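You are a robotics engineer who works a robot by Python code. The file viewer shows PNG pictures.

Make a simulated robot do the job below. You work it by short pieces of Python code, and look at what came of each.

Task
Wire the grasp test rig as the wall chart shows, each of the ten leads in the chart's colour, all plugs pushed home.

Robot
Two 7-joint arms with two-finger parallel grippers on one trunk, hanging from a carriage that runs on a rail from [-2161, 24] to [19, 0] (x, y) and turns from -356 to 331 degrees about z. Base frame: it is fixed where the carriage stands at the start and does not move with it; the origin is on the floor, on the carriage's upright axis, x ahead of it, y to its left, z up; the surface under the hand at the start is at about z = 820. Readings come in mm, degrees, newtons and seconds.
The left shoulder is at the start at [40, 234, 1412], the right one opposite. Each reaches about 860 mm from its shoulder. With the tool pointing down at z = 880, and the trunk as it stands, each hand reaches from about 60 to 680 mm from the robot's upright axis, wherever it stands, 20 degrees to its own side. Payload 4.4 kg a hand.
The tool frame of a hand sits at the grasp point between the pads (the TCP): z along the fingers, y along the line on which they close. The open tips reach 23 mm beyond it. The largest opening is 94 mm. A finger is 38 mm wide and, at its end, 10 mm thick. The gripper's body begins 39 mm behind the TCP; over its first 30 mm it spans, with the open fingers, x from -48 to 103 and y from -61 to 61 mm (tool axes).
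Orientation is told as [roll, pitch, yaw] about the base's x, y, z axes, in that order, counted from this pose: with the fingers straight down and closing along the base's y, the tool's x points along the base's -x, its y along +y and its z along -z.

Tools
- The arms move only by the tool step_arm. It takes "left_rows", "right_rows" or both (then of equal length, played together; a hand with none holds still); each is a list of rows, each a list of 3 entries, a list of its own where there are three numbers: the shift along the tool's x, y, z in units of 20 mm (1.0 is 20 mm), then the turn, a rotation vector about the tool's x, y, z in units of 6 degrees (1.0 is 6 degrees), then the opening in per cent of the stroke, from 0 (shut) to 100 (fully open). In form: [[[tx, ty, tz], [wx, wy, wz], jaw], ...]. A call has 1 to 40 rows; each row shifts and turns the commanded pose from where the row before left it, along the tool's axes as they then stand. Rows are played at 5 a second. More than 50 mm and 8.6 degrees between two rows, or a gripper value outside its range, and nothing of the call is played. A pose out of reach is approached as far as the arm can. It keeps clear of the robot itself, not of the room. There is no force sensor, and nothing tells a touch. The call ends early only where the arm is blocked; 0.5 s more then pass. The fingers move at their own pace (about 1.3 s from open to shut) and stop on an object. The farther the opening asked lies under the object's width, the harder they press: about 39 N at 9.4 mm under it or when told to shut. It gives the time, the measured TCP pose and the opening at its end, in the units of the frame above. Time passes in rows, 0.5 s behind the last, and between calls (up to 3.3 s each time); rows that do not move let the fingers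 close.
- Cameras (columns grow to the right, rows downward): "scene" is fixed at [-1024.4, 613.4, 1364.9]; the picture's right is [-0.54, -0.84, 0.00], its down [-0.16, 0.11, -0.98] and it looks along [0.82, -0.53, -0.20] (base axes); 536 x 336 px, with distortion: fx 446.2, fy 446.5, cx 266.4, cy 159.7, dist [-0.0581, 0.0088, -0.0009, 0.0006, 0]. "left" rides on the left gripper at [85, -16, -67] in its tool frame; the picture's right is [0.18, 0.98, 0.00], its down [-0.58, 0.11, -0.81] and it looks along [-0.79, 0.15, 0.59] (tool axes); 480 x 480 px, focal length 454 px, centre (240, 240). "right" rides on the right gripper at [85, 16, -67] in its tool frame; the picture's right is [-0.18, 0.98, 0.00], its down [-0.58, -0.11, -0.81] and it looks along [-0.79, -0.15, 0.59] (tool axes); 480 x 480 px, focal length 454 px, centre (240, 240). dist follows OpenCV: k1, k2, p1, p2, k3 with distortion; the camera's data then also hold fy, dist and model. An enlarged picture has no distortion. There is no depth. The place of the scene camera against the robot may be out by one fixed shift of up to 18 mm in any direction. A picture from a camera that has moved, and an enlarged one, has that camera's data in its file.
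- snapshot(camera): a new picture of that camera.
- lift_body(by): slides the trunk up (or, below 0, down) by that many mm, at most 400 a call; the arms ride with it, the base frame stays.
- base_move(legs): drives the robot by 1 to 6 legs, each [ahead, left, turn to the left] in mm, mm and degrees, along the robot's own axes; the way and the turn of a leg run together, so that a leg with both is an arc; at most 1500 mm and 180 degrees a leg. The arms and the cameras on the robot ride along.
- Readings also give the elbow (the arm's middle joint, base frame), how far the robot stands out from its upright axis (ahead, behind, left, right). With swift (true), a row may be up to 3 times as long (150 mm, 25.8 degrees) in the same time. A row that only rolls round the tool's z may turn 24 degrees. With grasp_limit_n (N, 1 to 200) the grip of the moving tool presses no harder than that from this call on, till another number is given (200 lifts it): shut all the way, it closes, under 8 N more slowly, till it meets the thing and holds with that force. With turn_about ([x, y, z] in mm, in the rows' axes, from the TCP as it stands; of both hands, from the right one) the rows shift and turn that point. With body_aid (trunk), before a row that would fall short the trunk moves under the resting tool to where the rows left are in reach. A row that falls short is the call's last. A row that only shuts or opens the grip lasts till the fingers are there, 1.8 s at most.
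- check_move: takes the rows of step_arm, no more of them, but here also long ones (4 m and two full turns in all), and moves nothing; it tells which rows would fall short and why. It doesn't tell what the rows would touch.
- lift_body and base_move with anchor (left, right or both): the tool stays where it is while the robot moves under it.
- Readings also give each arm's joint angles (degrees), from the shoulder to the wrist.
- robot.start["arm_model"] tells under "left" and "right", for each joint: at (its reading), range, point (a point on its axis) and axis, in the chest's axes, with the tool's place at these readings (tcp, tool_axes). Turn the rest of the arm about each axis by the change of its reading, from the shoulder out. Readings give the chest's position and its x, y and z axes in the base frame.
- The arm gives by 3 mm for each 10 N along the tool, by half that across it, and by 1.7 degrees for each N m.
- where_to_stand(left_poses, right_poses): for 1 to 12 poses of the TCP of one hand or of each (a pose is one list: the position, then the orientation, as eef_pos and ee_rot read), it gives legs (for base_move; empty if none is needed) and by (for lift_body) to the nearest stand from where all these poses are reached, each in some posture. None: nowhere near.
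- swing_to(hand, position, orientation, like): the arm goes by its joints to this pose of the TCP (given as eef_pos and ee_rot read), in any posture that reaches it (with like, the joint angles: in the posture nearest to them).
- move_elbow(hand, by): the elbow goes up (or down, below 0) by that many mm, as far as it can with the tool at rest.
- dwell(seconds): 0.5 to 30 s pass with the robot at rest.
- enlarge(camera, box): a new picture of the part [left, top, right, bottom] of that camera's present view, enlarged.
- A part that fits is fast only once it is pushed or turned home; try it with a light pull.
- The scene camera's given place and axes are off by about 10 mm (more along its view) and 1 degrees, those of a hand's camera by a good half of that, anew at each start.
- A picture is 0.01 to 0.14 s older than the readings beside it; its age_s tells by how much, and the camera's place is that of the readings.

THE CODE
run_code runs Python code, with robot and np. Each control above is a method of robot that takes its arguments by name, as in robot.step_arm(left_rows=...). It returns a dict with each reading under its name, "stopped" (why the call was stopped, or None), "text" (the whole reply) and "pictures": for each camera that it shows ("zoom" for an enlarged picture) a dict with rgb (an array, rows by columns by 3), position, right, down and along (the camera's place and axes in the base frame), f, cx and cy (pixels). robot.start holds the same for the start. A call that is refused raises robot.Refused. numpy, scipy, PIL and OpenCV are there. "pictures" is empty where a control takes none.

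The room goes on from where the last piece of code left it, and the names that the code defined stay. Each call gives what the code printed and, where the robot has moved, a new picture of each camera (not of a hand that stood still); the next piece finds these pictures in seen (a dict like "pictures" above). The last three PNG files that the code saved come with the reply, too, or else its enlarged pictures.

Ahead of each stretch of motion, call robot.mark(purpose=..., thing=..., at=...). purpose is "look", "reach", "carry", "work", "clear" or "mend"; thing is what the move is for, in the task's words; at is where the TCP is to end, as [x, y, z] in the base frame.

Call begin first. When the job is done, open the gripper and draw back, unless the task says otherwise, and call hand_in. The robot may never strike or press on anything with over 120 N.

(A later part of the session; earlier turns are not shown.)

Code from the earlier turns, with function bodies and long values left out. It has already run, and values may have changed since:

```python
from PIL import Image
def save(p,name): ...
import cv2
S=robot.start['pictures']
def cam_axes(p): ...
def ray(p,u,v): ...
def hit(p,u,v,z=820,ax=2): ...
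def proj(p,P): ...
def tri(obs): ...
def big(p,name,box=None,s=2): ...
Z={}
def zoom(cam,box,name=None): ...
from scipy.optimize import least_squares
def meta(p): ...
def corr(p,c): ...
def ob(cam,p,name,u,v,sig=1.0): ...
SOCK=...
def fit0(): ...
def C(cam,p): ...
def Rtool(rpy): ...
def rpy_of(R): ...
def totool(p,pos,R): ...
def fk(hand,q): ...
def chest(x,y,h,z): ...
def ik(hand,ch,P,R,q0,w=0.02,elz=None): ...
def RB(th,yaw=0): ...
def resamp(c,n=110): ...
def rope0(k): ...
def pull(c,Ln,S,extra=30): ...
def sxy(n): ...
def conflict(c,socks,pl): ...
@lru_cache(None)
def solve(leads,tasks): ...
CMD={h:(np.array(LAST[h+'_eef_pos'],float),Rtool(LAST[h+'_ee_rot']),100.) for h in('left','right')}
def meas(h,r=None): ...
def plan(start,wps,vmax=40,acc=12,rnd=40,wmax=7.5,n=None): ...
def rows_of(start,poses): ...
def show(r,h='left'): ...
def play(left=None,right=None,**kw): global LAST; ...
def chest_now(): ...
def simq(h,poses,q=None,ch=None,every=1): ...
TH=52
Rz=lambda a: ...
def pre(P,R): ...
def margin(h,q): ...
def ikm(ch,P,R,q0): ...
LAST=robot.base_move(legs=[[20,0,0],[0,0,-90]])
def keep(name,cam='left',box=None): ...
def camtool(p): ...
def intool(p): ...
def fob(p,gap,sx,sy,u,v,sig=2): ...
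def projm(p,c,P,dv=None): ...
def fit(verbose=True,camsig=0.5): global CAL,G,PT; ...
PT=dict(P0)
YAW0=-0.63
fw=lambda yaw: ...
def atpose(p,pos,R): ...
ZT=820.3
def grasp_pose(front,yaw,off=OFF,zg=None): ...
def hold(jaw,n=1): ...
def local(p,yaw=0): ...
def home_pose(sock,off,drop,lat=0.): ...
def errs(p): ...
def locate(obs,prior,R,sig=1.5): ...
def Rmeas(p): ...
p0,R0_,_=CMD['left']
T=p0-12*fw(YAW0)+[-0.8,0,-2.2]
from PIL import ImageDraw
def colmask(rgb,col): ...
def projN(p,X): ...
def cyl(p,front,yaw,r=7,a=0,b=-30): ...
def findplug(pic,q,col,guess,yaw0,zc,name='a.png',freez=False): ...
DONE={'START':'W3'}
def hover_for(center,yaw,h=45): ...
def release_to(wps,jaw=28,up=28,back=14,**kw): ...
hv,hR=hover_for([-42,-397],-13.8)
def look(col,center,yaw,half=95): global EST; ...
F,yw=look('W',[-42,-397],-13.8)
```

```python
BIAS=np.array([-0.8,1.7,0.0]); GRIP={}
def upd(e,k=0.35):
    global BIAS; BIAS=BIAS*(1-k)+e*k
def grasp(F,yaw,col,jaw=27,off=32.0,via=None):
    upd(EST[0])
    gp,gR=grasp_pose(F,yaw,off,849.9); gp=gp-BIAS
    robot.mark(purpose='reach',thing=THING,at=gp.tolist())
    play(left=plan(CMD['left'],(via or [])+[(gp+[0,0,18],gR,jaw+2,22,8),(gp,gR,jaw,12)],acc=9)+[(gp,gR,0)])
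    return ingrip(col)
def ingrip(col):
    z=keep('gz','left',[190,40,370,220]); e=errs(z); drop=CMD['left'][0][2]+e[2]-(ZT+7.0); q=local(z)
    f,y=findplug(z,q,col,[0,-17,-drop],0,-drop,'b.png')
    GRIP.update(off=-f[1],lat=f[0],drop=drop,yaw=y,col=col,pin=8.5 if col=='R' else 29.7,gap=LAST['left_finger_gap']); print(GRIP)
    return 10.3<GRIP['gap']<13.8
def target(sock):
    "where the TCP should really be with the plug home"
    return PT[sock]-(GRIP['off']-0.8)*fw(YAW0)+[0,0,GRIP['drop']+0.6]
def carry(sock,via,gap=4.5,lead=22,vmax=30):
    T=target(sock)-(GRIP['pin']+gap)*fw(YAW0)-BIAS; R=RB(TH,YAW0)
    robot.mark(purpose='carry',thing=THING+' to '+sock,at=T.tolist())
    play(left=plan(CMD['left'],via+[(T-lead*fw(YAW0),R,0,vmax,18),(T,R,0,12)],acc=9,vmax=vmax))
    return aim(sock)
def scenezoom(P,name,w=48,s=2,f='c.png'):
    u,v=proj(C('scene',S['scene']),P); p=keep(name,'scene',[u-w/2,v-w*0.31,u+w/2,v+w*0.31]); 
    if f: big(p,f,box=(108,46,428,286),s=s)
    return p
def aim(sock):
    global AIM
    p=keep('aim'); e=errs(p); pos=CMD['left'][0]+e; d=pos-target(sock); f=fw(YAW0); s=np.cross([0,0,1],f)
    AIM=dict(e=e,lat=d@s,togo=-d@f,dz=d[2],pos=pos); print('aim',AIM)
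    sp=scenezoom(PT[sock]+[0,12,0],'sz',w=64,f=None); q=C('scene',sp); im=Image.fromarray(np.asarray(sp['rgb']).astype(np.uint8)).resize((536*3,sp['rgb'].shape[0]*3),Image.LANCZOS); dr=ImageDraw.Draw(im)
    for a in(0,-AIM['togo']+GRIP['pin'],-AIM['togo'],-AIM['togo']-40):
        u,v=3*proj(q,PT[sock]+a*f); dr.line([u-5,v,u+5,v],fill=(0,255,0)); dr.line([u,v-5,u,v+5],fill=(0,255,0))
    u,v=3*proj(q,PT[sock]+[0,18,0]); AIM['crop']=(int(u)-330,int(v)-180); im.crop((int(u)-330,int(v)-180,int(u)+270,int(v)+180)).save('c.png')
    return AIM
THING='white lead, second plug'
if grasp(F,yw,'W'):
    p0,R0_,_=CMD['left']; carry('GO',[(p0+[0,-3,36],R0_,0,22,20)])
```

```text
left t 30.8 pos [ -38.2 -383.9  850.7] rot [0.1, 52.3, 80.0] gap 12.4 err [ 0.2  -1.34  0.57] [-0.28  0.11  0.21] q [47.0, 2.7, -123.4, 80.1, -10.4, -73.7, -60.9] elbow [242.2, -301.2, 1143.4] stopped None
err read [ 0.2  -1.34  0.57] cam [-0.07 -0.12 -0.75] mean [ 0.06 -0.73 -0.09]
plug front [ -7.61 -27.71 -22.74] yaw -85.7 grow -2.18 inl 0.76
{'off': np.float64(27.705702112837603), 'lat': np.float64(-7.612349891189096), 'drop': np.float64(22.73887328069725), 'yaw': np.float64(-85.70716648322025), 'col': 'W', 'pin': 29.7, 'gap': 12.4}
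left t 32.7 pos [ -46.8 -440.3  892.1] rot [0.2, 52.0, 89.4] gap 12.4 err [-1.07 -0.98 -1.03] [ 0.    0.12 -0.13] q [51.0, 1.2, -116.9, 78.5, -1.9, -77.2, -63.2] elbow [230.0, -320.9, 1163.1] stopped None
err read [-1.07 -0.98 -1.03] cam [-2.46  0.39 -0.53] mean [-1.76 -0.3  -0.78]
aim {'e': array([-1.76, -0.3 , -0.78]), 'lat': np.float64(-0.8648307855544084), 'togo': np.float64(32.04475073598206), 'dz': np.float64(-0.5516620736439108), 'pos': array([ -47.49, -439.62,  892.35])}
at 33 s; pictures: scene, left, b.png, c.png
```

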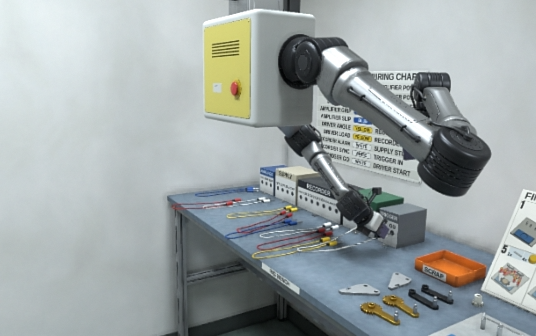

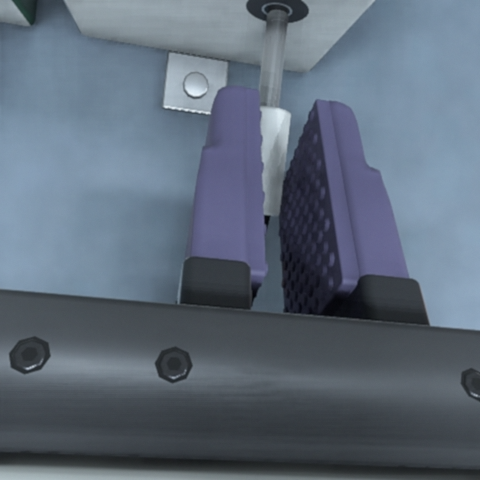

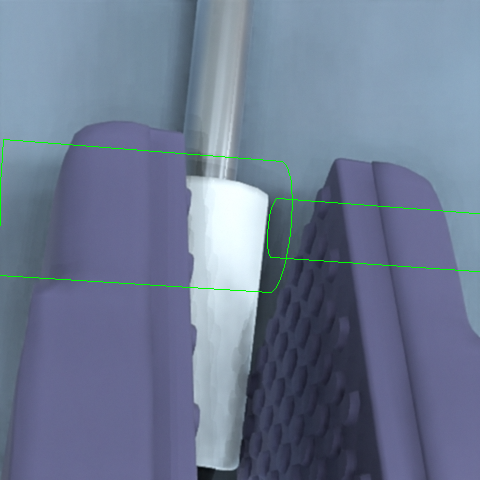

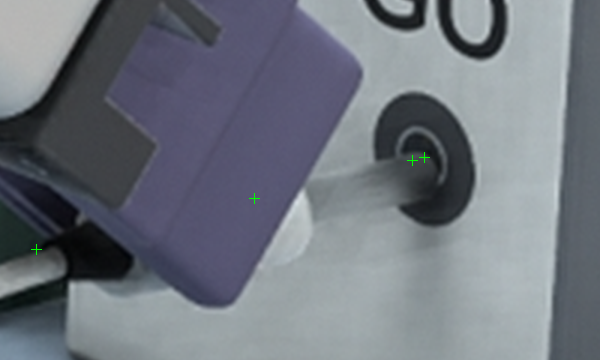

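```python
from scipy.ndimage import map_coordinates, gaussian_filter
def edge_score(img,A,Bp):
    "mean colour step across the line A-B (pixels)"
    t=np.linspace(0,1,24)[:,None]; P=A*(1-t)+Bp*t; d=(Bp-A)/np.linalg.norm(Bp-A); n=np.array([-d[1],d[0]])
    s=lambda Q:np.array([map_coordinates(img[...,c],[Q[:,1]-.5,Q[:,0]-.5],order=1,mode='nearest') for c in range(3)])
    return np.mean(np.minimum(np.linalg.norm(s(P+0.9*n)-s(P-0.9*n),axis=0),45))
def ingrip(col,drop=None):
    z=keep('gz','left',[190,40,370,220]); e=errs(z)
    if drop is None: drop=CMD['left'][0][2]+e[2]-(ZT+7.0)
    q=local(z); rgb=np.asarray(z['rgb']).astype(np.uint8); img=gaussian_filter(rgb.astype(float),(1,1,0))
    ang=np.radians(np.linspace(100,170,15)); arc=np.c_[7*np.cos(ang),0*ang,7*np.sin(ang)]
    offs=np.arange(25,42,0.1); sc=[]
    for o in offs:
        a=projN(q,arc+[0,-o,-drop]); s=lambda Q:np.array([map_coordinates(img[...,c],[Q[:,1]-.5,Q[:,0]-.5],order=1,mode='nearest') for c in range(3)])
        sc.append(np.linalg.norm(s(a+[0,1.5])-s(a-[0,1.5]),axis=0).mean())
    o=offs[np.argmax(sc)]; im=Image.fromarray(rgb); d=ImageDraw.Draw(im); Fq=np.array([0,-o,-drop]); pin=8.5 if col=='R' else 29.7
    for hl in(cyl(q,Fq,0),cyl(q,Fq,0,3.0,pin-1,0)): d.line([tuple(a) for a in np.vstack([hl[:,0],hl[:1,0]])],fill=(0,255,0))
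    im.save('b.png'); GRIP.update(off=round(float(o),2),drop=round(float(drop),2),col=col,pin=pin,gap=LAST['left_finger_gap']); GRIP.pop('lat',0); GRIP.pop('yaw',0); print(GRIP)
    return 10.3<GRIP['gap']<13.8 and 29<o<38
SOFF={}
def sockoff(sock,sp,q):
    "pixel offset of the socket's ring from where the map puts it"
    img=gaussian_filter(np.asarray(sp['rgb']).astype(float).mean(2),0.7); t=np.radians(np.r_[np.linspace(50,-95,30)]); sx=np.cross([0,0,1],fw(YAW0))
    ring=lambda r:projN(q,PT[sock]+r*(-np.cos(t)[:,None]*sx+np.sin(t)[:,None]*np.array([0,0,1.])))
    a,b=ring(9.6),ring(8.4); best=(-1e9,)
    for du in np.arange(-7,7.1,.25):
        for dv in np.arange(-7,7.1,.25):
            s=np.mean(map_coordinates(img,[a[:,1]+dv-.5,a[:,0]+du-.5],order=1)-map_coordinates(img,[b[:,1]+dv-.5,b[:,0]+du-.5],order=1))
            if s>best[0]: best=(s,du,dv)
    return np.array(best[1:]),best[0]
def aim(sock,useoff=True):
    global AIM
    p=keep('aim'); e=errs(p); pos=CMD['left'][0]+e; d=pos-target(sock); f=fw(YAW0); s=np.cross([0,0,1],f); up=np.array([0,0,1.])
    AIM=dict(e=e,lat=float(d@s),togo=float(-d@f),dz=float(d[2]),pos=pos)
    sp=scenezoom(PT[sock]+[0,12,0],'sz',w=64,f=None); q=C('scene',sp); o,sc=sockoff(sock,sp,q)
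    if useoff and sc>12: q['cx']+=o[0]; q['cy']+=o[1]
    img=gaussian_filter(np.asarray(sp['rgb']).astype(float),(0.6,0.6,0)); v=PT[sock]-q['position']; n=np.cross(f,v); n/=np.linalg.norm(n)*np.sign(n[2])
    def lines(dz,tilt,tg):
        F=PT[sock]-tg*f+AIM['lat']*s+dz*up; ax=f+tilt*up; L=[]
        pe=min(GRIP['pin']-4,tg-6) if GRIP['pin']>10 else 5
        for sg in(1,-1): L.append((F+2.5*ax+sg*3*n,F+pe*ax+sg*3*n,1 if GRIP['pin']>10 else .4))
        L.append((F-2*ax-7*n,F-13*ax-7*n,1)); L.append((F-33*ax-4.6*n,F-39*ax-3*n,0.4))
        return [(*projN(q,[a,b]),w) for a,b,w in L],F,ax
    best=max((sum(w*edge_score(img,a,b) for a,b,w in lines(dz,t,AIM['togo'])[0])-0.4*(dz-AIM['dz'])**2-(t/0.04)**2,dz,t) for dz in AIM['dz']+np.arange(-3.5,3.6,.15) for t in np.arange(-0.06,0.061,0.015))
    AIM['dzs']=float(best[1]); AIM['tilt']=float(np.degrees(best[2])); L,F,ax=lines(best[1],best[2],AIM['togo'])
    im=Image.fromarray(np.asarray(sp['rgb']).astype(np.uint8)).resize((536*4,sp['rgb'].shape[0]*4),Image.LANCZOS); dr=ImageDraw.Draw(im)
    for a,b,w in L: dr.line([*(4*a),*(4*b)],fill=(0,255,0))
    for X in(PT[sock],F+GRIP['pin']*ax,F-40*ax):
        u,v=4*proj(q,X); dr.line([u-5,v,u+5,v],fill=(255,0,255)); dr.line([u,v-5,u,v+5],fill=(255,0,255))
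    u,v=4*proj(q,PT[sock]+[0,18,0]); im.crop((int(u)-380,int(v)-170,int(u)+260,int(v)+190)).save('c.png')
    print('aim lat %.2f togo %.2f dz(read) %.2f dz(scene) %.2f tilt %.1f'%(AIM['lat'],AIM['togo'],AIM['dz'],AIM['dzs'],AIM['tilt']),'ring offset',o,round(sc))
    return AIM
ingrip('W',22.74); aim('GO')
```

```text
err read [-1.07 -0.98 -1.03] cam [-2.46  0.39 -0.53] mean [-1.76 -0.3  -0.78]
{'off': 30.2, 'drop': 22.74, 'col': 'W', 'pin': 29.7, 'gap': 12.4}
err read [-1.07 -0.98 -1.03] cam [-2.46  0.39 -0.53] mean [-1.76 -0.3  -0.78]
aim lat -0.86 togo 29.55 dz(read) -0.55 dz(scene) -1.20 tilt -0.9 ring offset [0.   0.75] 89
at 33 s; pictures: b.png, c.png
```

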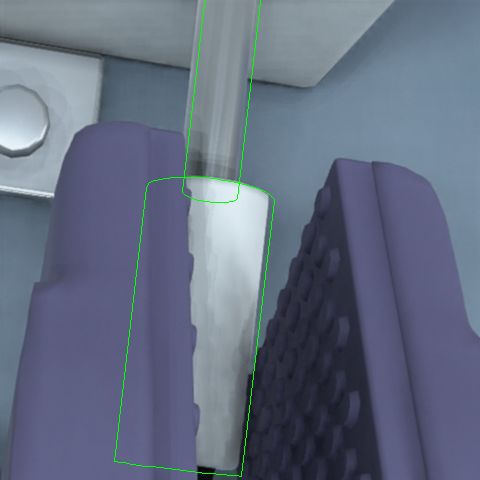

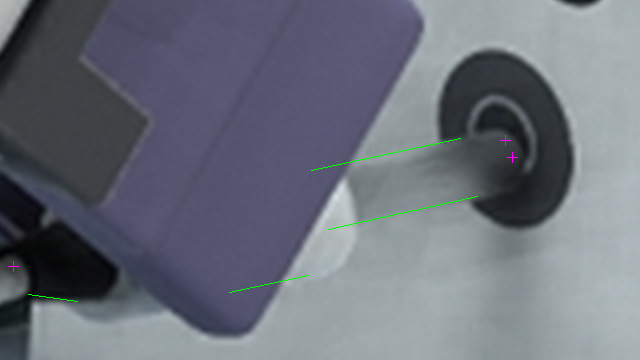

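```python
def push(sock,dz=None,over=9.5,lat=None,rise=2.2):
    global NEUT
    p0,R,_=CMD['left']; f=fw(YAW0); s=np.cross([0,0,1],f); dz=AIM['dzs'] if dz is None else dz; lat=AIM['lat'] if lat is None else lat; tg=AIM['togo']
    A=p0-lat*s+[0,0,-dz+0.2]; tot=tg+over; gap=max(tg-GRIP['pin'],0)
    ss=[min(1.5,gap*0.4)]
    while ss[-1]<tot-1e-6: ss.append(min(tot,ss[-1]+(3.5 if len(ss)<2 else 6.5 if ss[-1]<tg-12 else 4.5)))
    ps=[]
    for a in ss:
        lam=float(np.clip((a-(tg-8.5))/18,0,1)); ps.append((A+a*f+[0,0,rise*lam],RB(TH+1.1*lam,YAW0),0))
    NEUT=A+tg*f
    robot.mark(purpose='work',thing=THING+' into '+sock,at=NEUT.tolist())
    play(left=ps); return seated(sock)
def seated(sock):
    z=keep('hz','left',[230,55,320,145]); save(z,'a.png'); e=errs(z); pos=CMD['left'][0]+e; d=pos-target(sock); print('from home',d,'give',round(float(e[1]-AIM['e'][1]),1))
    scenezoom(PT[sock]+[0,18,0],'sz2',w=64); return d
push('GO')
```

```text
left t 34.8 pos [ -46.6 -467.9  894.9] rot [-0.1, 51.7, 89.2] gap 12.4 err [-1.3  10.48 -1.83] [ 1.4  -0.08 -0.09] q [52.4, 0.8, -115.4, 74.5, 0.0, -72.9, -65.2] elbow [230.7, -328.6, 1171.9] stopped None
err read [-1.3  10.48 -1.83] cam [-2.42  9.02 -1.81] mean [-1.86  9.75 -1.82]
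from home [-0.2   0.55  2.01] give 10.0
at 35 s; pictures: scene, left, a.png, c.png
```

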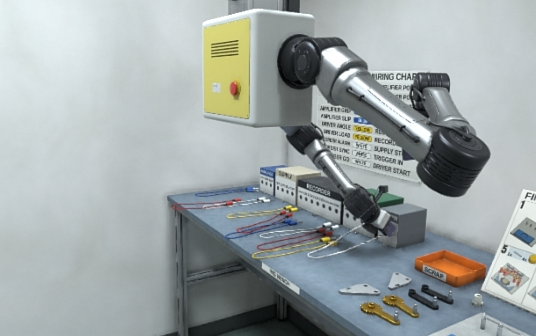

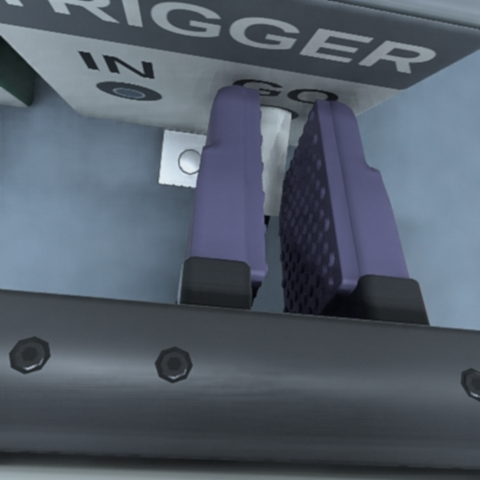

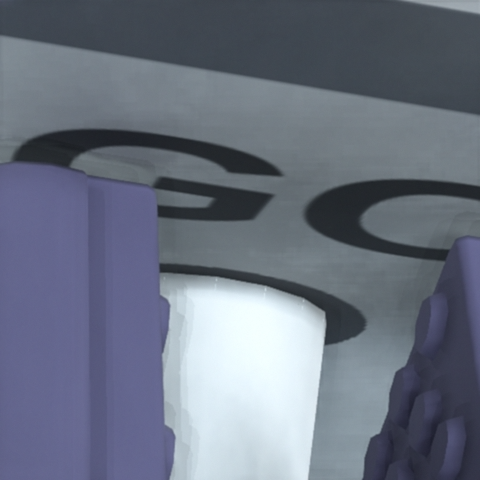

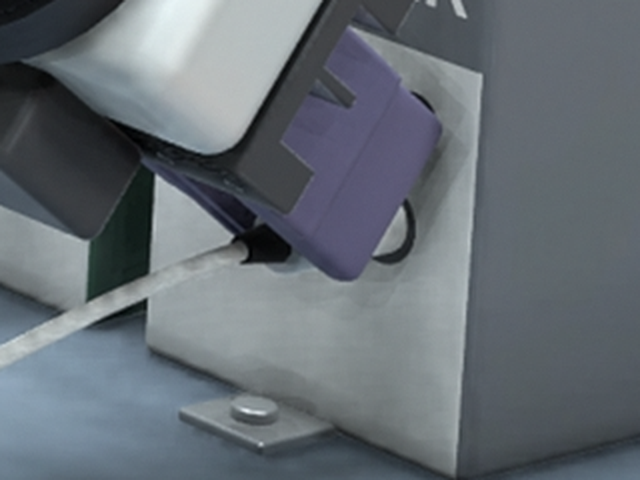

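```python
DONE['GO']='W3'
p=keep('ov','scene',[235,195,395,295]); big(p,'a.png',s=2)
def topview(p,cam,x0,x1,y0,y1,z=826,s=1.2,name='b.png',marks=True):
    q=C(cam,p); xs=np.arange(x1,x0,-1/s); ys=np.arange(y0,y1,1/s); X,Y=np.meshgrid(xs,ys)
    uv=projN(q,np.c_[X.ravel(),Y.ravel(),np.full(X.size,z)]).astype(np.float32)-0.5
    im=cv2.remap(np.asarray(p['rgb']).astype(np.uint8),uv[:,0].reshape(X.shape),uv[:,1].reshape(X.shape),cv2.INTER_CUBIC); im=Image.fromarray(im); d=ImageDraw.Draw(im)
    for x in range(int(np.ceil(x0/100)*100),int(x1),100): d.line([(x1-x)*s,0,(x1-x)*s,8],fill=0); d.text(((x1-x)*s+2,8),str(x),fill=0)
    for y in range(int(np.ceil(y0/100)*100),int(y1),100): d.line([0,(y-y0)*s,8,(y-y0)*s],fill=0); d.text((10,(y-y0)*s),str(y),fill=0)
    if name: im.save(name)
    return im
topview(p,'scene',-120,520,-520,-30)
```

```text
at 35 s; pictures: a.png, b.png
```

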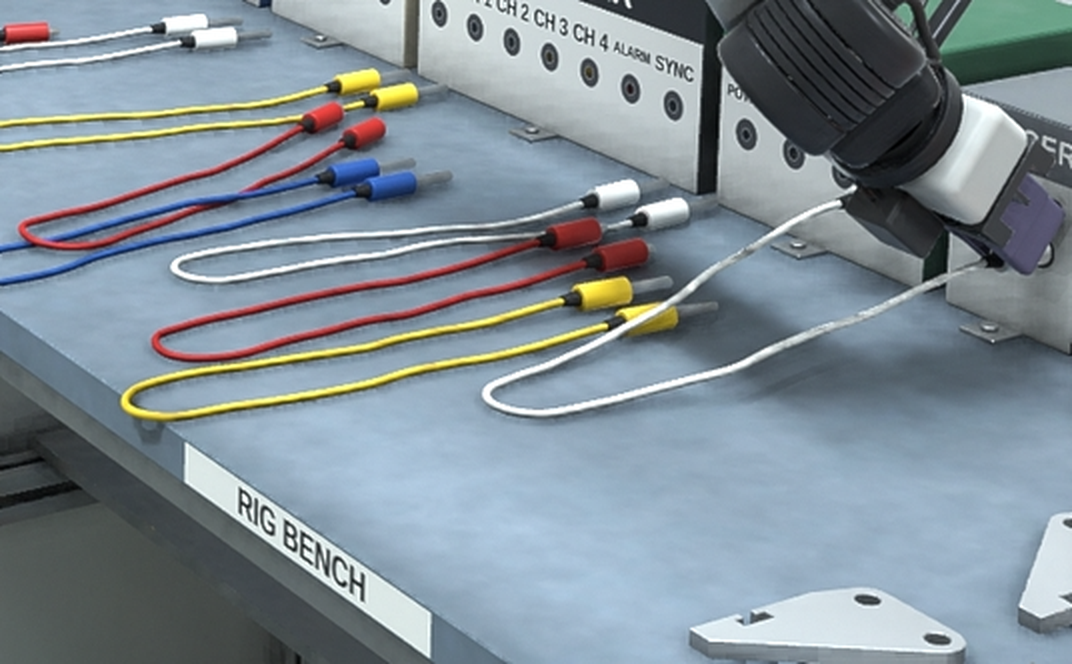

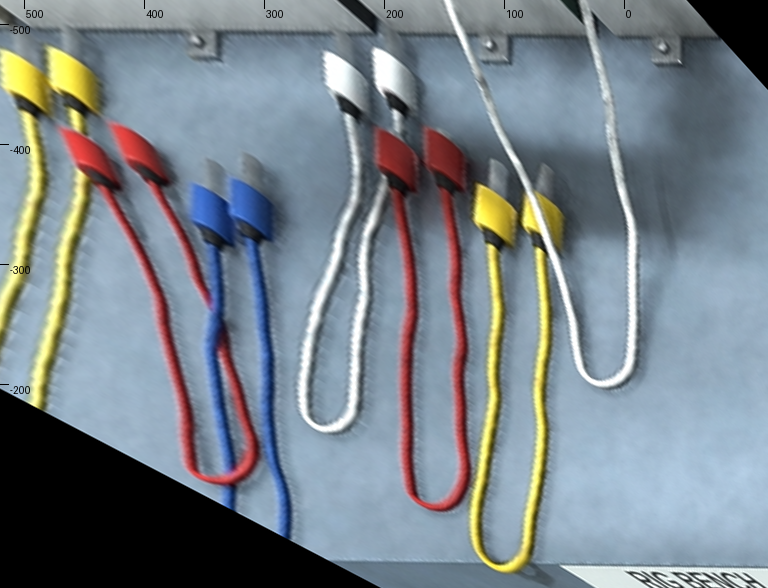

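```python
def tug(sock):
    T=NEUT-3*fw(YAW0)
    robot.mark(purpose='work',thing='light pull on the plug in '+sock,at=T.tolist())
    play(left=plan(CMD['left'],[(T,RB(TH,YAW0),0,7)],acc=6))
    z=keep('tz','left',[230,55,320,145]); e=errs(z); print('after pull, from home',CMD['left'][0]+e-target(sock))
    Image.fromarray(np.hstack([Z['hz']['rgb'][120:400],z['rgb'][120:400]]).astype(np.uint8)).save('t.png')
def goto_plug(col,center,yaw,via=None,zv=932,h=45,**kw):
    hv,hR=hover_for(center,yaw,h); hv=hv-BIAS; p=CMD['left'][0]
    robot.mark(purpose='clear',thing='plug just pushed home',at=(p+[0,14,28]).tolist())
    play(left=[(p,CMD['left'][1],28)]) if False else None
    robot.mark(purpose='reach',thing=THING,at=hv.tolist())
    if via is None:
        d=hv-p; via=[(np.r_[(p+0.3*d)[:2]+[0,10],zv],RB(TH,YAW0+0.3*(yaw-YAW0)),32,40,40),(np.r_[(p+0.85*d)[:2],zv],RB(TH,YAW0+0.85*(yaw-YAW0)),38,40,30)]
    play(left=release_to(via+[(hv,hR,40,28)],acc=10,**kw))
    return look(col,center,yaw)
tug('GO')
THING='yellow lead, first plug'
F,yw=goto_plug('Y',[102,-335],0)
```

```text
left t 35.7 pos [ -46.2 -467.6  895.2] rot [0.6, 52.1, 89.8] gap 12.4 err [-1.04 -1.72  0.67] [-0.1   0.37 -0.04] q [52.0, 1.2, -115.5, 75.2, -1.0, -73.3, -64.5] elbow [229.6, -327.5, 1170.7] stopped None
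err read [-1.04 -1.72  0.67] cam [-3.08 -3.28  0.66] mean [-2.06 -2.5   0.66]
after pull, from home [-0.26  0.8   2.3 ]
left t 39.4 pos [ 103.7 -316.   896.2] rot [0.0, 51.9, 89.9] gap 37.6 err [0.83 0.15 1.27] [ 0.1 -0.  -0.1] q [46.8, 22.6, -125.3, 107.4, -17.2, -91.2, -56.8] elbow [370.7, -284.8, 1157.9] stopped None
err read [0.83 0.15 1.27] cam [1.09 2.53 2.13] mean [0.96 1.34 1.7 ]
plug front [ 104.52 -353.61  827.3 ] yaw -4.1 grow -0.07 inl 0.94
at 39 s; pictures: scene, left, t.png, a.png
```

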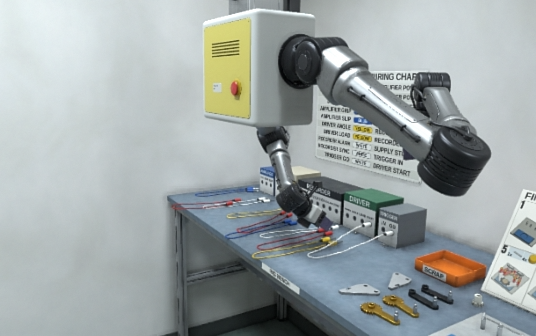

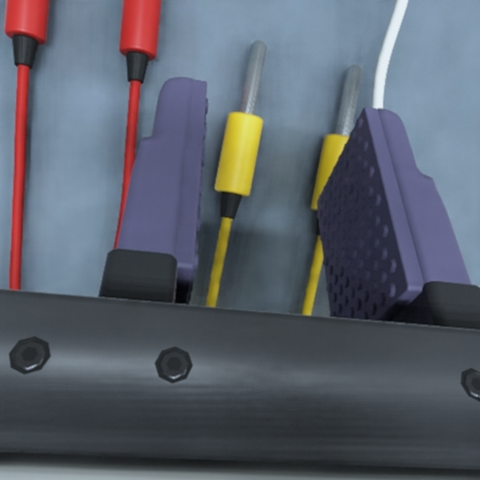

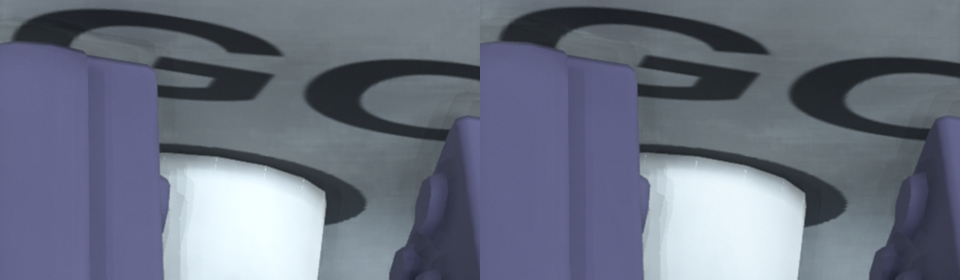

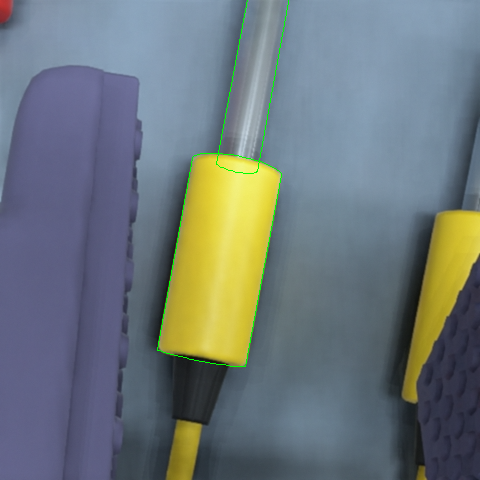

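```python
def gripfit(z,drop0=23):
    q=local(z); img=gaussian_filter(np.asarray(z['rgb']).astype(float),(0.8,0.8,0)); k=q['f']/1210
    s=lambda Q:np.array([map_coordinates(img[...,c],[Q[:,1]-.5,Q[:,0]-.5],order=1,mode='nearest') for c in range(3)])
    step=lambda a,d:np.linalg.norm(s(a+np.array(d))-s(a-np.array(d)),axis=0).mean()
    arc=lambda a0,a1:(lambda t:np.c_[7*np.cos(t),0*t,7*np.sin(t)])(np.radians(np.linspace(a0,a1,12)))
    A,Bc=arc(95,155),arc(100,140); res=[]
    for dr in np.arange(drop0-3.5,drop0+3.6,0.15):
        for o in np.arange(28,38,0.08):
            res.append((step(projN(q,A+[0,-o,-dr]),[0,1])+step(projN(q,Bc+[0,-o+30,-dr]),[0,1]),o,dr))
    b=max(res); 
    side=max((step(projN(q,np.c_[np.full(12,-6.83),-b[1]+np.linspace(2,16,12),np.full(12,-dr-1.55)]),[1,0]),dr) for dr in np.arange(drop0-4,drop0+4,0.1))
    return round(b[1],2),round(b[2],2),round(side[1],2)
print('first',gripfit(Z['g1']),'second',gripfit(Z['gz']))
_grasp=grasp
if _grasp(F,yw,'Y',off=33.2):
    print('third',gripfit(Z['gz']))
    p0,R0_,_=CMD['left']; T=target('CH3')-39*fw(YAW0)+[0,0,30]-BIAS; R=RB(TH,YAW0)
    robot.mark(purpose='carry',thing='yellow lead plug to RECORDER CH 3',at=T.tolist())
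    play(left=plan(CMD['left'],[(p0+[6,-8,105],R0_,0,30,45),(T+[-50,28,35],R,0,34,45),(T,R,0,25)],acc=9,vmax=34))
    p=keep('m1'); errs(p); big(p,'a.png'); p=keep('ov','scene',[235,195,395,295]); topview(p,'scene',-120,520,-520,-30,name='c.png')
```

```text
first (np.float64(32.56), np.float64(22.2), np.float64(19.2)) second (np.float64(30.56), np.float64(24.0), np.float64(22.1))
left t 41.7 pos [ 107.4 -322.1  849.3] rot [0.6, 51.9, 86.4] gap 12.4 err [ 0.3   0.07 -0.16] [ 0.12  0.36 -0.02] q [43.6, 22.3, -125.3, 98.3, -21.7, -82.0, -55.9] elbow [368.8, -268.6, 1143.0] stopped None
err read [ 0.3   0.07 -0.16] cam [-0.12  0.53  0.7 ] mean [0.09 0.3  0.27]
{'off': 31.7, 'drop': 22.43, 'col': 'Y', 'pin': 29.7, 'gap': 12.4}
third (np.float64(32.0), np.float64(23.4), np.float64(21.9))
left t 45.4 pos [ 362.5 -435.2  922.3] rot [0.2, 51.8, 89.6] gap 11.6 err [-1.86  0.82  0.15] [0.2  0.12 0.07] q [58.4, 56.3, -122.5, 102.3, -26.9, -50.7, -54.4] elbow [545.0, -222.9, 1277.4] stopped None
err read [-1.86  0.82  0.15] cam [-1.01  0.07  0.44] mean [-1.43  0.44  0.3 ]
at 45 s; pictures: scene, left, b.png, a.png, c.png
```

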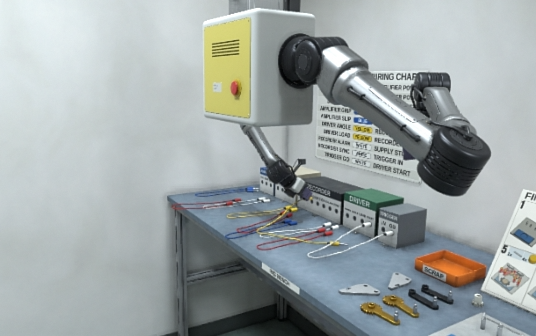

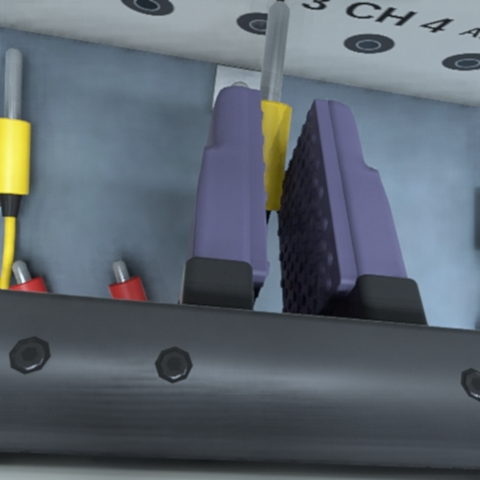

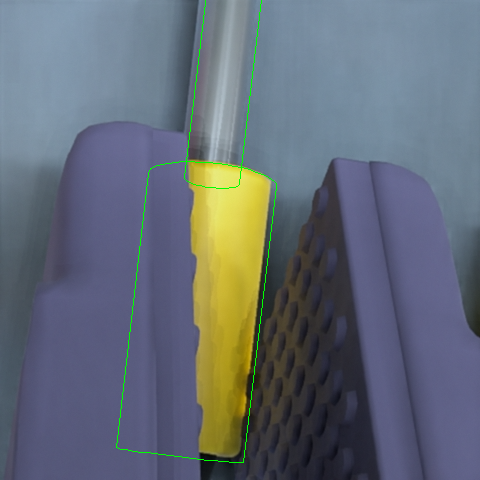

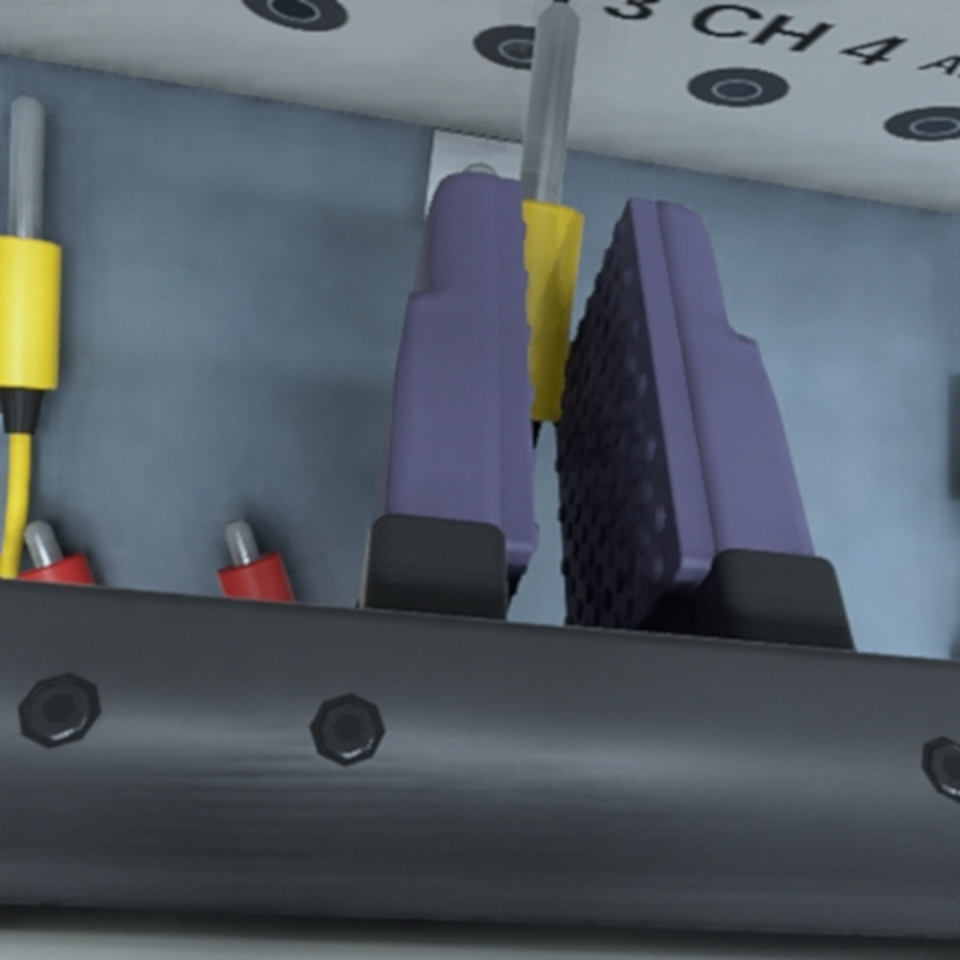

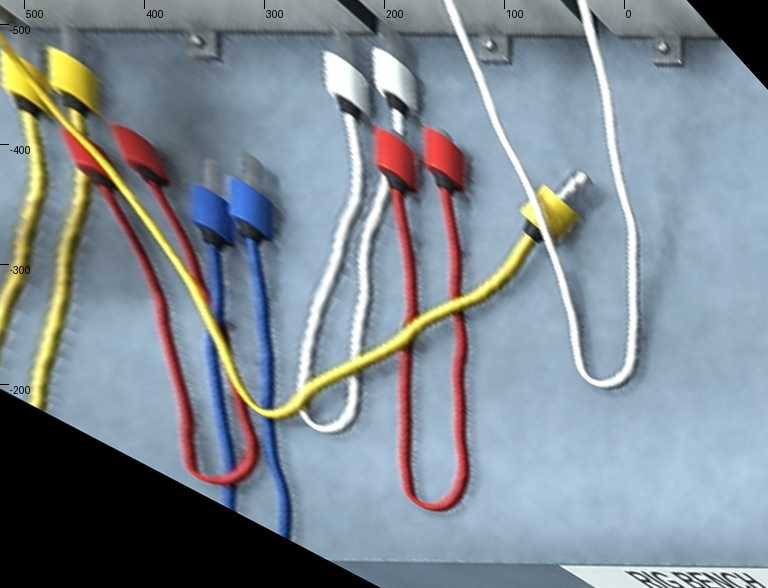

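```python
def ringfit(z,q,sock,rng_=30):
    img=gaussian_filter(np.asarray(z['rgb']).astype(float).mean(2),1.0); t=np.linspace(0,2*np.pi,60,endpoint=False); sx=np.cross([0,0,1],fw(YAW0))
    E=projN(q,PT[sock]+9*(np.cos(t)[:,None]*sx+np.sin(t)[:,None]*np.array([0,0,1.]))); c=proj(q,PT[sock])
    tg=np.roll(E,-1,0)-np.roll(E,1,0); n=np.c_[tg[:,1],-tg[:,0]]; n/=np.linalg.norm(n,axis=1)[:,None]; n*=np.sign(((E-c)*n).sum(1))[:,None]
    def sc(d,w,k=1):
        P=c+(E-c)*k+d; a=P+w*n; b=P-w*n; ok=(P.min(1)>3)&(P.max(1)<477)
        return np.sum(np.clip(map_coordinates(img,[a[:,1]-.5,a[:,0]-.5],order=1,mode='nearest')-map_coordinates(img,[b[:,1]-.5,b[:,0]-.5],order=1,mode='nearest'),-10,70)*ok)/60
    d=max(((sc(np.array([u,v]),3),u,v) for u in np.arange(-rng_,rng_+1,2) for v in np.arange(-rng_,rng_+1,2)))
    d=max(((sc(np.array([u,v]),1.2,k),u,v,k) for u in d[1]+np.arange(-3,3.1,.5) for v in d[2]+np.arange(-3,3.1,.5) for k in(0.98,0.99,1,1.01,1.02)))
    return c+d[1:3],d[0],d[3]
def see_sockets(add=True,verbose=True):
    p=keep('tmp'); q=C('left',p); out=[]
    for sk in SOCK:
        if sk in DONE: continue
        X=PT[sk]; 
        if (cam_axes(q)@(X-q['position']))[2]<50: continue
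        u,v=proj(q,X)
        if not(12<u<470 and -2<v<200): continue
        u0=int(np.clip(u-55,0,370)); v0=int(np.clip(v-55,0,370)); z=keep('tmpz','left',[u0,v0,u0+110,v0+110]); qz=C('left',z)
        uv,s_,k=ringfit(z,qz,sk)
        if verbose: print(sk,'offset px',(uv-proj(qz,X)).round(1),'score %.0f scale %.2f'%(s_,k))
        if s_>17:
            out.append((meta(z),sk,*uv))
            if add: ob('left',z,sk,*uv,1.5 if s_>30 else 2.5)
    return out
o=see_sockets(); fit(camsig=0.8)
for k in SOCK: print(k,PT[k],end='; ')
```

```text
CH2 offset px [-2.5  8. ] score 33 scale 1.01
CH3 offset px [-2.5  7.5] score 36 scale 1.00
CH4 offset px [-2.   6.5] score 60 scale 1.00
ALARM offset px [-4.5  5. ] score 40 scale 1.00
cost 30.5 scene [  5.86  -7.6  -11.82   1.02  -0.98  -0.73] 
left [-7.38  1.39 -1.35 -0.85 -0.34 -0.08] [0.41 0.61 0.77 0.24 0.18 0.12] 
G [ 820.3   869.49 -504.24   -1.16   39.98    0.81   18.52   22.85  812.78  668.31  483.22  177.96   -7.47   -0.15   -0.27   -0.03    0.07    0.39] 
sd [1.18 1.09 1.07 0.24 0.14 0.17 0.21 0.3  2.1  1.43 0.9  0.66 0.69 0.97 0.79 0.78 0.87 0.9 ]
views [[-0.2   0.36  0.5  -0.02 -0.01  0.01]
 [ 0.15 -0.32 -0.1   0.01  0.   -0.02]
 [-0.25  0.16  0.14 -0.01 -0.   -0.01]
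 [-0.13  0.03  0.03  0.   -0.01  0.01]
 [ 0.1  -0.14  0.01  0.01  0.01  0.01]
 [ 0.08 -0.1  -0.08  0.    0.01  0.01]]
[]
APOW [ 812.78 -509.18  869.49]; GRIP [ 772.8  -508.71  869.49]; SLIP [ 732.82 -508.25  869.49]; V5 [ 668.31 -507.62  869.49]; V12 [ 628.33 -507.15  869.49]; V24 [ 588.35 -506.69  869.49]; STOP [ 548.37 -506.23  869.49]; RPOW [ 483.22 -505.23  869.49]; CH1 [ 443.24 -504.77  869.49]; CH2 [ 403.26 -504.31  869.49]; CH3 [ 363.27 -503.84  869.49]; CH4 [ 323.29 -503.38  869.49]; ALARM [ 283.31 -502.92  869.49]; SYNC [ 243.33 -502.45  869.49]; DPOW [ 177.96 -501.59  869.49]; ANGLE [ 137.98 -501.13  869.49]; LOAD [  98.   -500.67  869.49]; START [  58.02 -500.2   869.49]; IN [  -7.47 -499.13  869.49]; GO [ -47.45 -498.67  869.49];
at 45 s; pictures: 122_zoom.png, 123_zoom.png, 124_zoom.png
```

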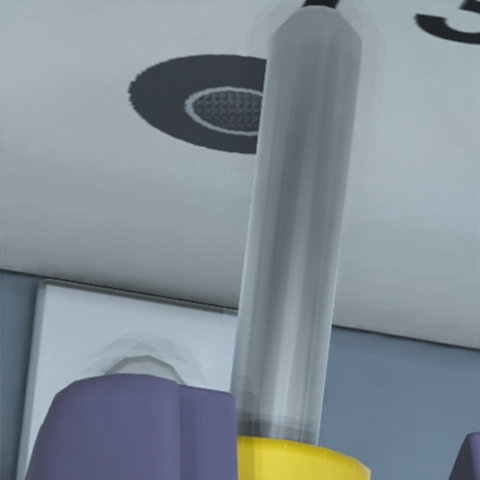

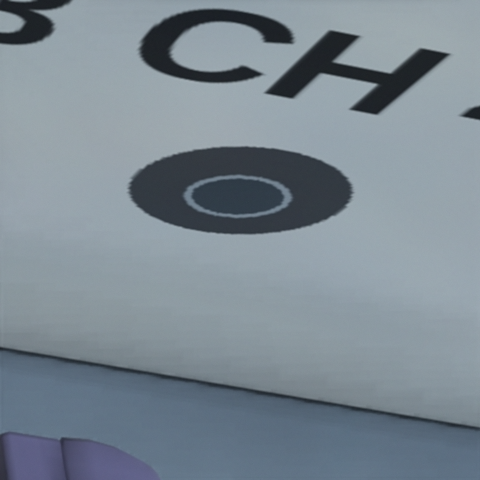

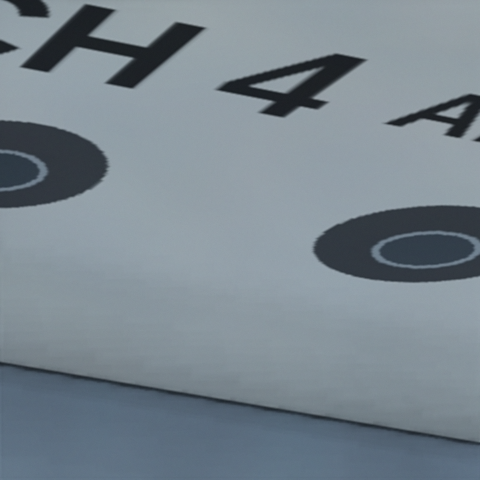

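```python
def ingrip(col):
    z=keep('gz','left',[190,40,370,220]); errs(z); o,drop,side=gripfit(z)
    q=local(z); im=Image.fromarray(np.asarray(z['rgb']).astype(np.uint8)); d=ImageDraw.Draw(im); Fq=np.array([0,-o,-drop]); pin=8.5 if col=='R' else 29.7
    for hl in(cyl(q,Fq,0),cyl(q,Fq,0,3.0,pin-1,0)): d.line([tuple(a) for a in np.vstack([hl[:,0],hl[:1,0]])],fill=(0,255,0))
    im.save('b.png'); GRIP.update(off=float(o),drop=float(drop),side=float(side),col=col,pin=pin,gap=LAST['left_finger_gap']); print(GRIP)
    return 10.3<GRIP['gap']<13.8 and 29.5<o<37.5 and 20.3<drop<26
def target(sock): return PT[sock]-(GRIP['off']-0.4)*fw(YAW0)+[0,0,GRIP['drop']+1.0]
print(ingrip('Y'))
e=errs(Z['gz']); upd(e); T=target('CH3')-(GRIP['pin']+4.5)*fw(YAW0)-BIAS; R=RB(TH,YAW0)
THING='yellow lead plug'
robot.mark(purpose='carry',thing='yellow lead plug to RECORDER CH 3',at=T.tolist())
play(left=plan(CMD['left'],[(T-3*fw(YAW0)+[0,0,2],R,0,14,3),(T,R,0,6)],acc=8)); aim('CH3')
```

```text
err read [-1.86  0.82  0.15] cam [-1.01  0.07  0.44] mean [-1.43  0.44  0.3 ]
{'off': 32.08, 'drop': 23.55, 'col': 'Y', 'pin': 29.7, 'gap': 11.6, 'side': 21.7}
True
err read [-1.86  0.82  0.15] cam [-1.01  0.07  0.44] mean [-1.43  0.44  0.3 ]
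left t 46.6 pos [ 364.3 -438.7  893. ] rot [0.1, 51.7, 89.7] gap 11.5 err [-0.35  0.51 -0.64] [0.3  0.06 0.25] q [55.9, 53.1, -122.9, 96.6, -29.5, -50.0, -50.1] elbow [534.5, -229.8, 1260.8] stopped None
err read [-0.35  0.51 -0.64] cam [-0.69  2.07 -0.85] mean [-0.52  1.29 -0.75]
aim lat 0.13 togo 34.25 dz(read) -1.14 dz(scene) -0.44 tilt -0.9 ring offset [0. 0.] 78
at 47 s; pictures: scene, left, b.png, c.png
```

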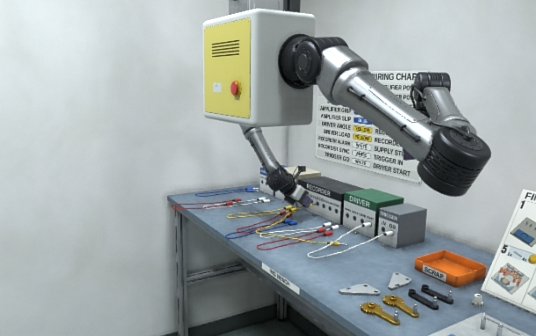

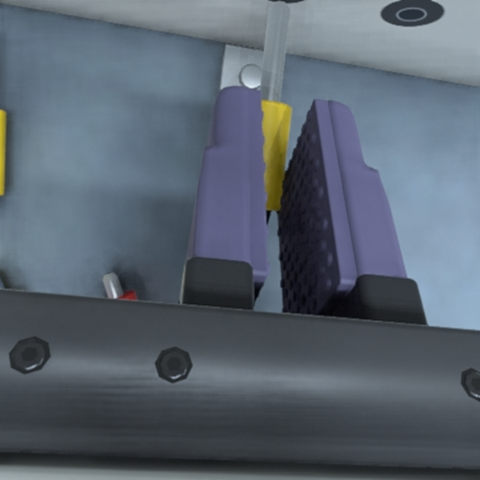

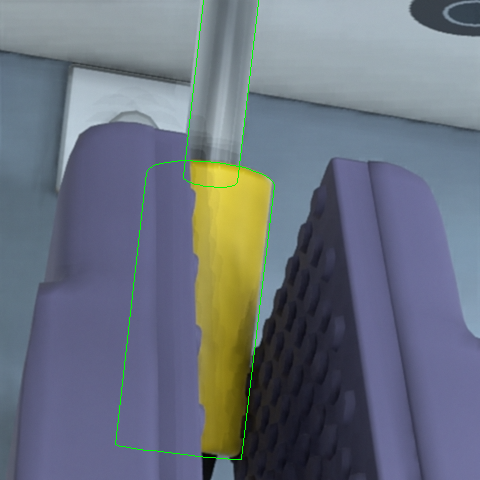

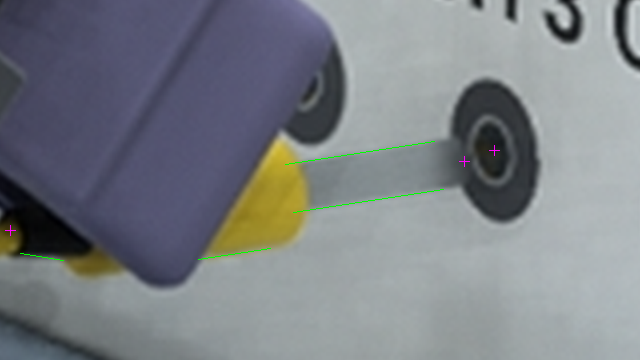

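```python
push('CH3',dz=-0.55)
def overview(box=[215,190,405,308],x0=-120,x1=560,name='b.png'):
    p=keep('ov','scene',box); topview(p,'scene',x0,x1,-520,-40,name=name,s=1.15); return p
p=keep('ovz','scene',[290,225,370,275]); big(p,'b.png',s=2)
```

```text
left t 48.9 pos [ 363.2 -472.8  894. ] rot [0.3, 51.9, 89.7] gap 11.5 err [-0.84 10.16 -2.59] [1.2  0.17 0.09] q [57.4, 50.8, -121.4, 91.9, -27.1, -46.0, -50.8] elbow [525.0, -245.9, 1262.8] stopped None
err read [-0.84 10.16 -2.59] cam [-1.37 11.88 -2.79] mean [-1.1  11.02 -2.69]
from home [-0.69  0.23 -0.13] give 9.7
at 49 s; pictures: scene, left, a.png, c.png, b.png
```

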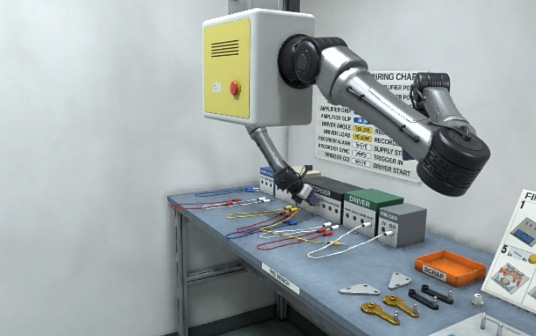

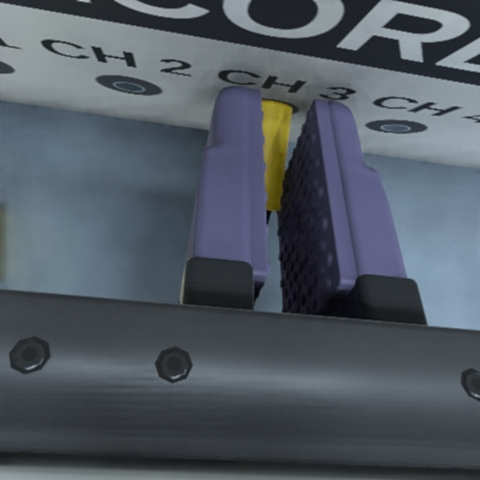

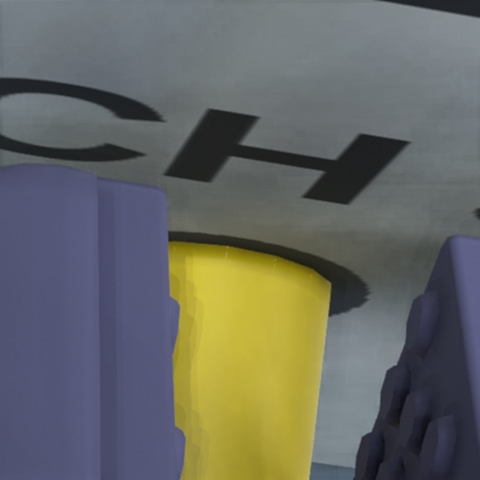

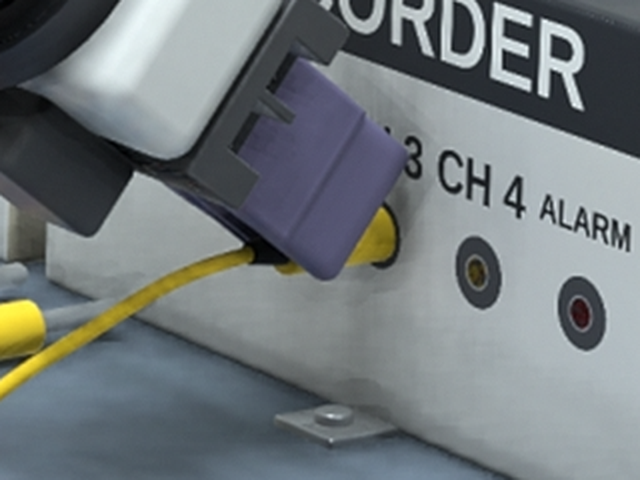

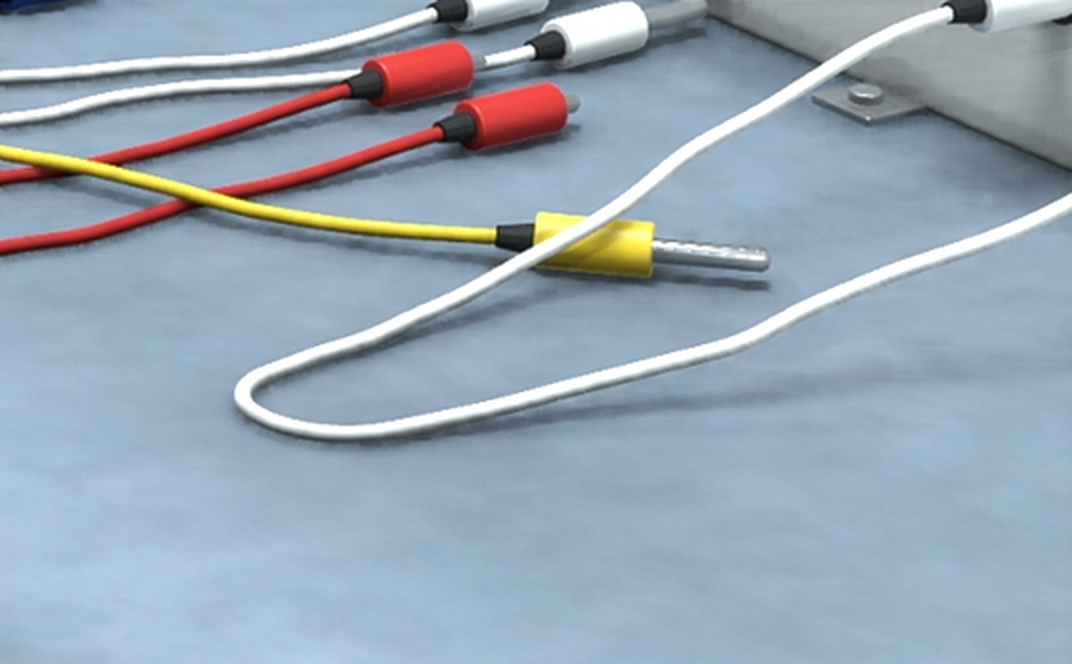

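```python
DONE['CH3']='Y2'
def from_scene(p,boot,tip,pin=29.7,s=1):
    q=C('scene',p); a=hit(q,boot[0]/s,boot[1]/s,827.3); b=hit(q,tip[0]/s,tip[1]/s,827.3); d=b-a; yaw=np.degrees(np.arctan2(d[0],-d[1])); c=a+25*fw(yaw)
    print('centre',c,'yaw %.1f len %.1f'%(yaw,np.linalg.norm(d))); return c,yaw
c,y0=from_scene(Z['ovz'],(497,236),(770,260),s=2)
hv,hR=hover_for(c,y0); print(robot.check_move(left_rows=rows_of(CMD['left'],[(hv,hR,40),(hv-[0,0,45],hR,30)]))['text'])
tug('CH3')
THING='yellow lead, second plug'
F,yw=goto_plug('Y',c,y0)
```

```text
centre [  60.34 -340.85  827.3 ] yaw -44.4 len 69.8
every row is in reach
left t 49.6 pos [ 364.  -471.7  894.8] rot [0.0, 51.9, 89.5] gap 11.5 err [-0.18 -1.24  0.41] [ 0.1  -0.    0.13] q [57.1, 51.1, -121.3, 92.3, -27.0, -46.3, -51.2] elbow [524.9, -244.3, 1259.6] stopped None
err read [-0.18 -1.24  0.41] cam [-0.89 -0.67 -0.22] mean [-0.53 -0.96  0.09]
after pull, from home [0.02 0.75 0.45]
left t 53.4 pos [  75.8 -326.   894.2] rot [0.2, 51.9, 46.1] gap 36.6 err [ 0.32  1.3  -0.11] [0.16 0.02 0.34] q [50.6, 31.1, -124.6, 106.4, -32.9, -48.9, -78.1] elbow [421.9, -283.6, 1189.5] stopped None
err read [ 0.32  1.3  -0.11] cam [-0.22  0.78  1.  ] mean [0.05 1.04 0.45]
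plug front [  54.63 -348.6   827.3 ] yaw -44.4 grow -0.06 inl 0.67
at 53 s; pictures: scene, left, t.png, a.png
```

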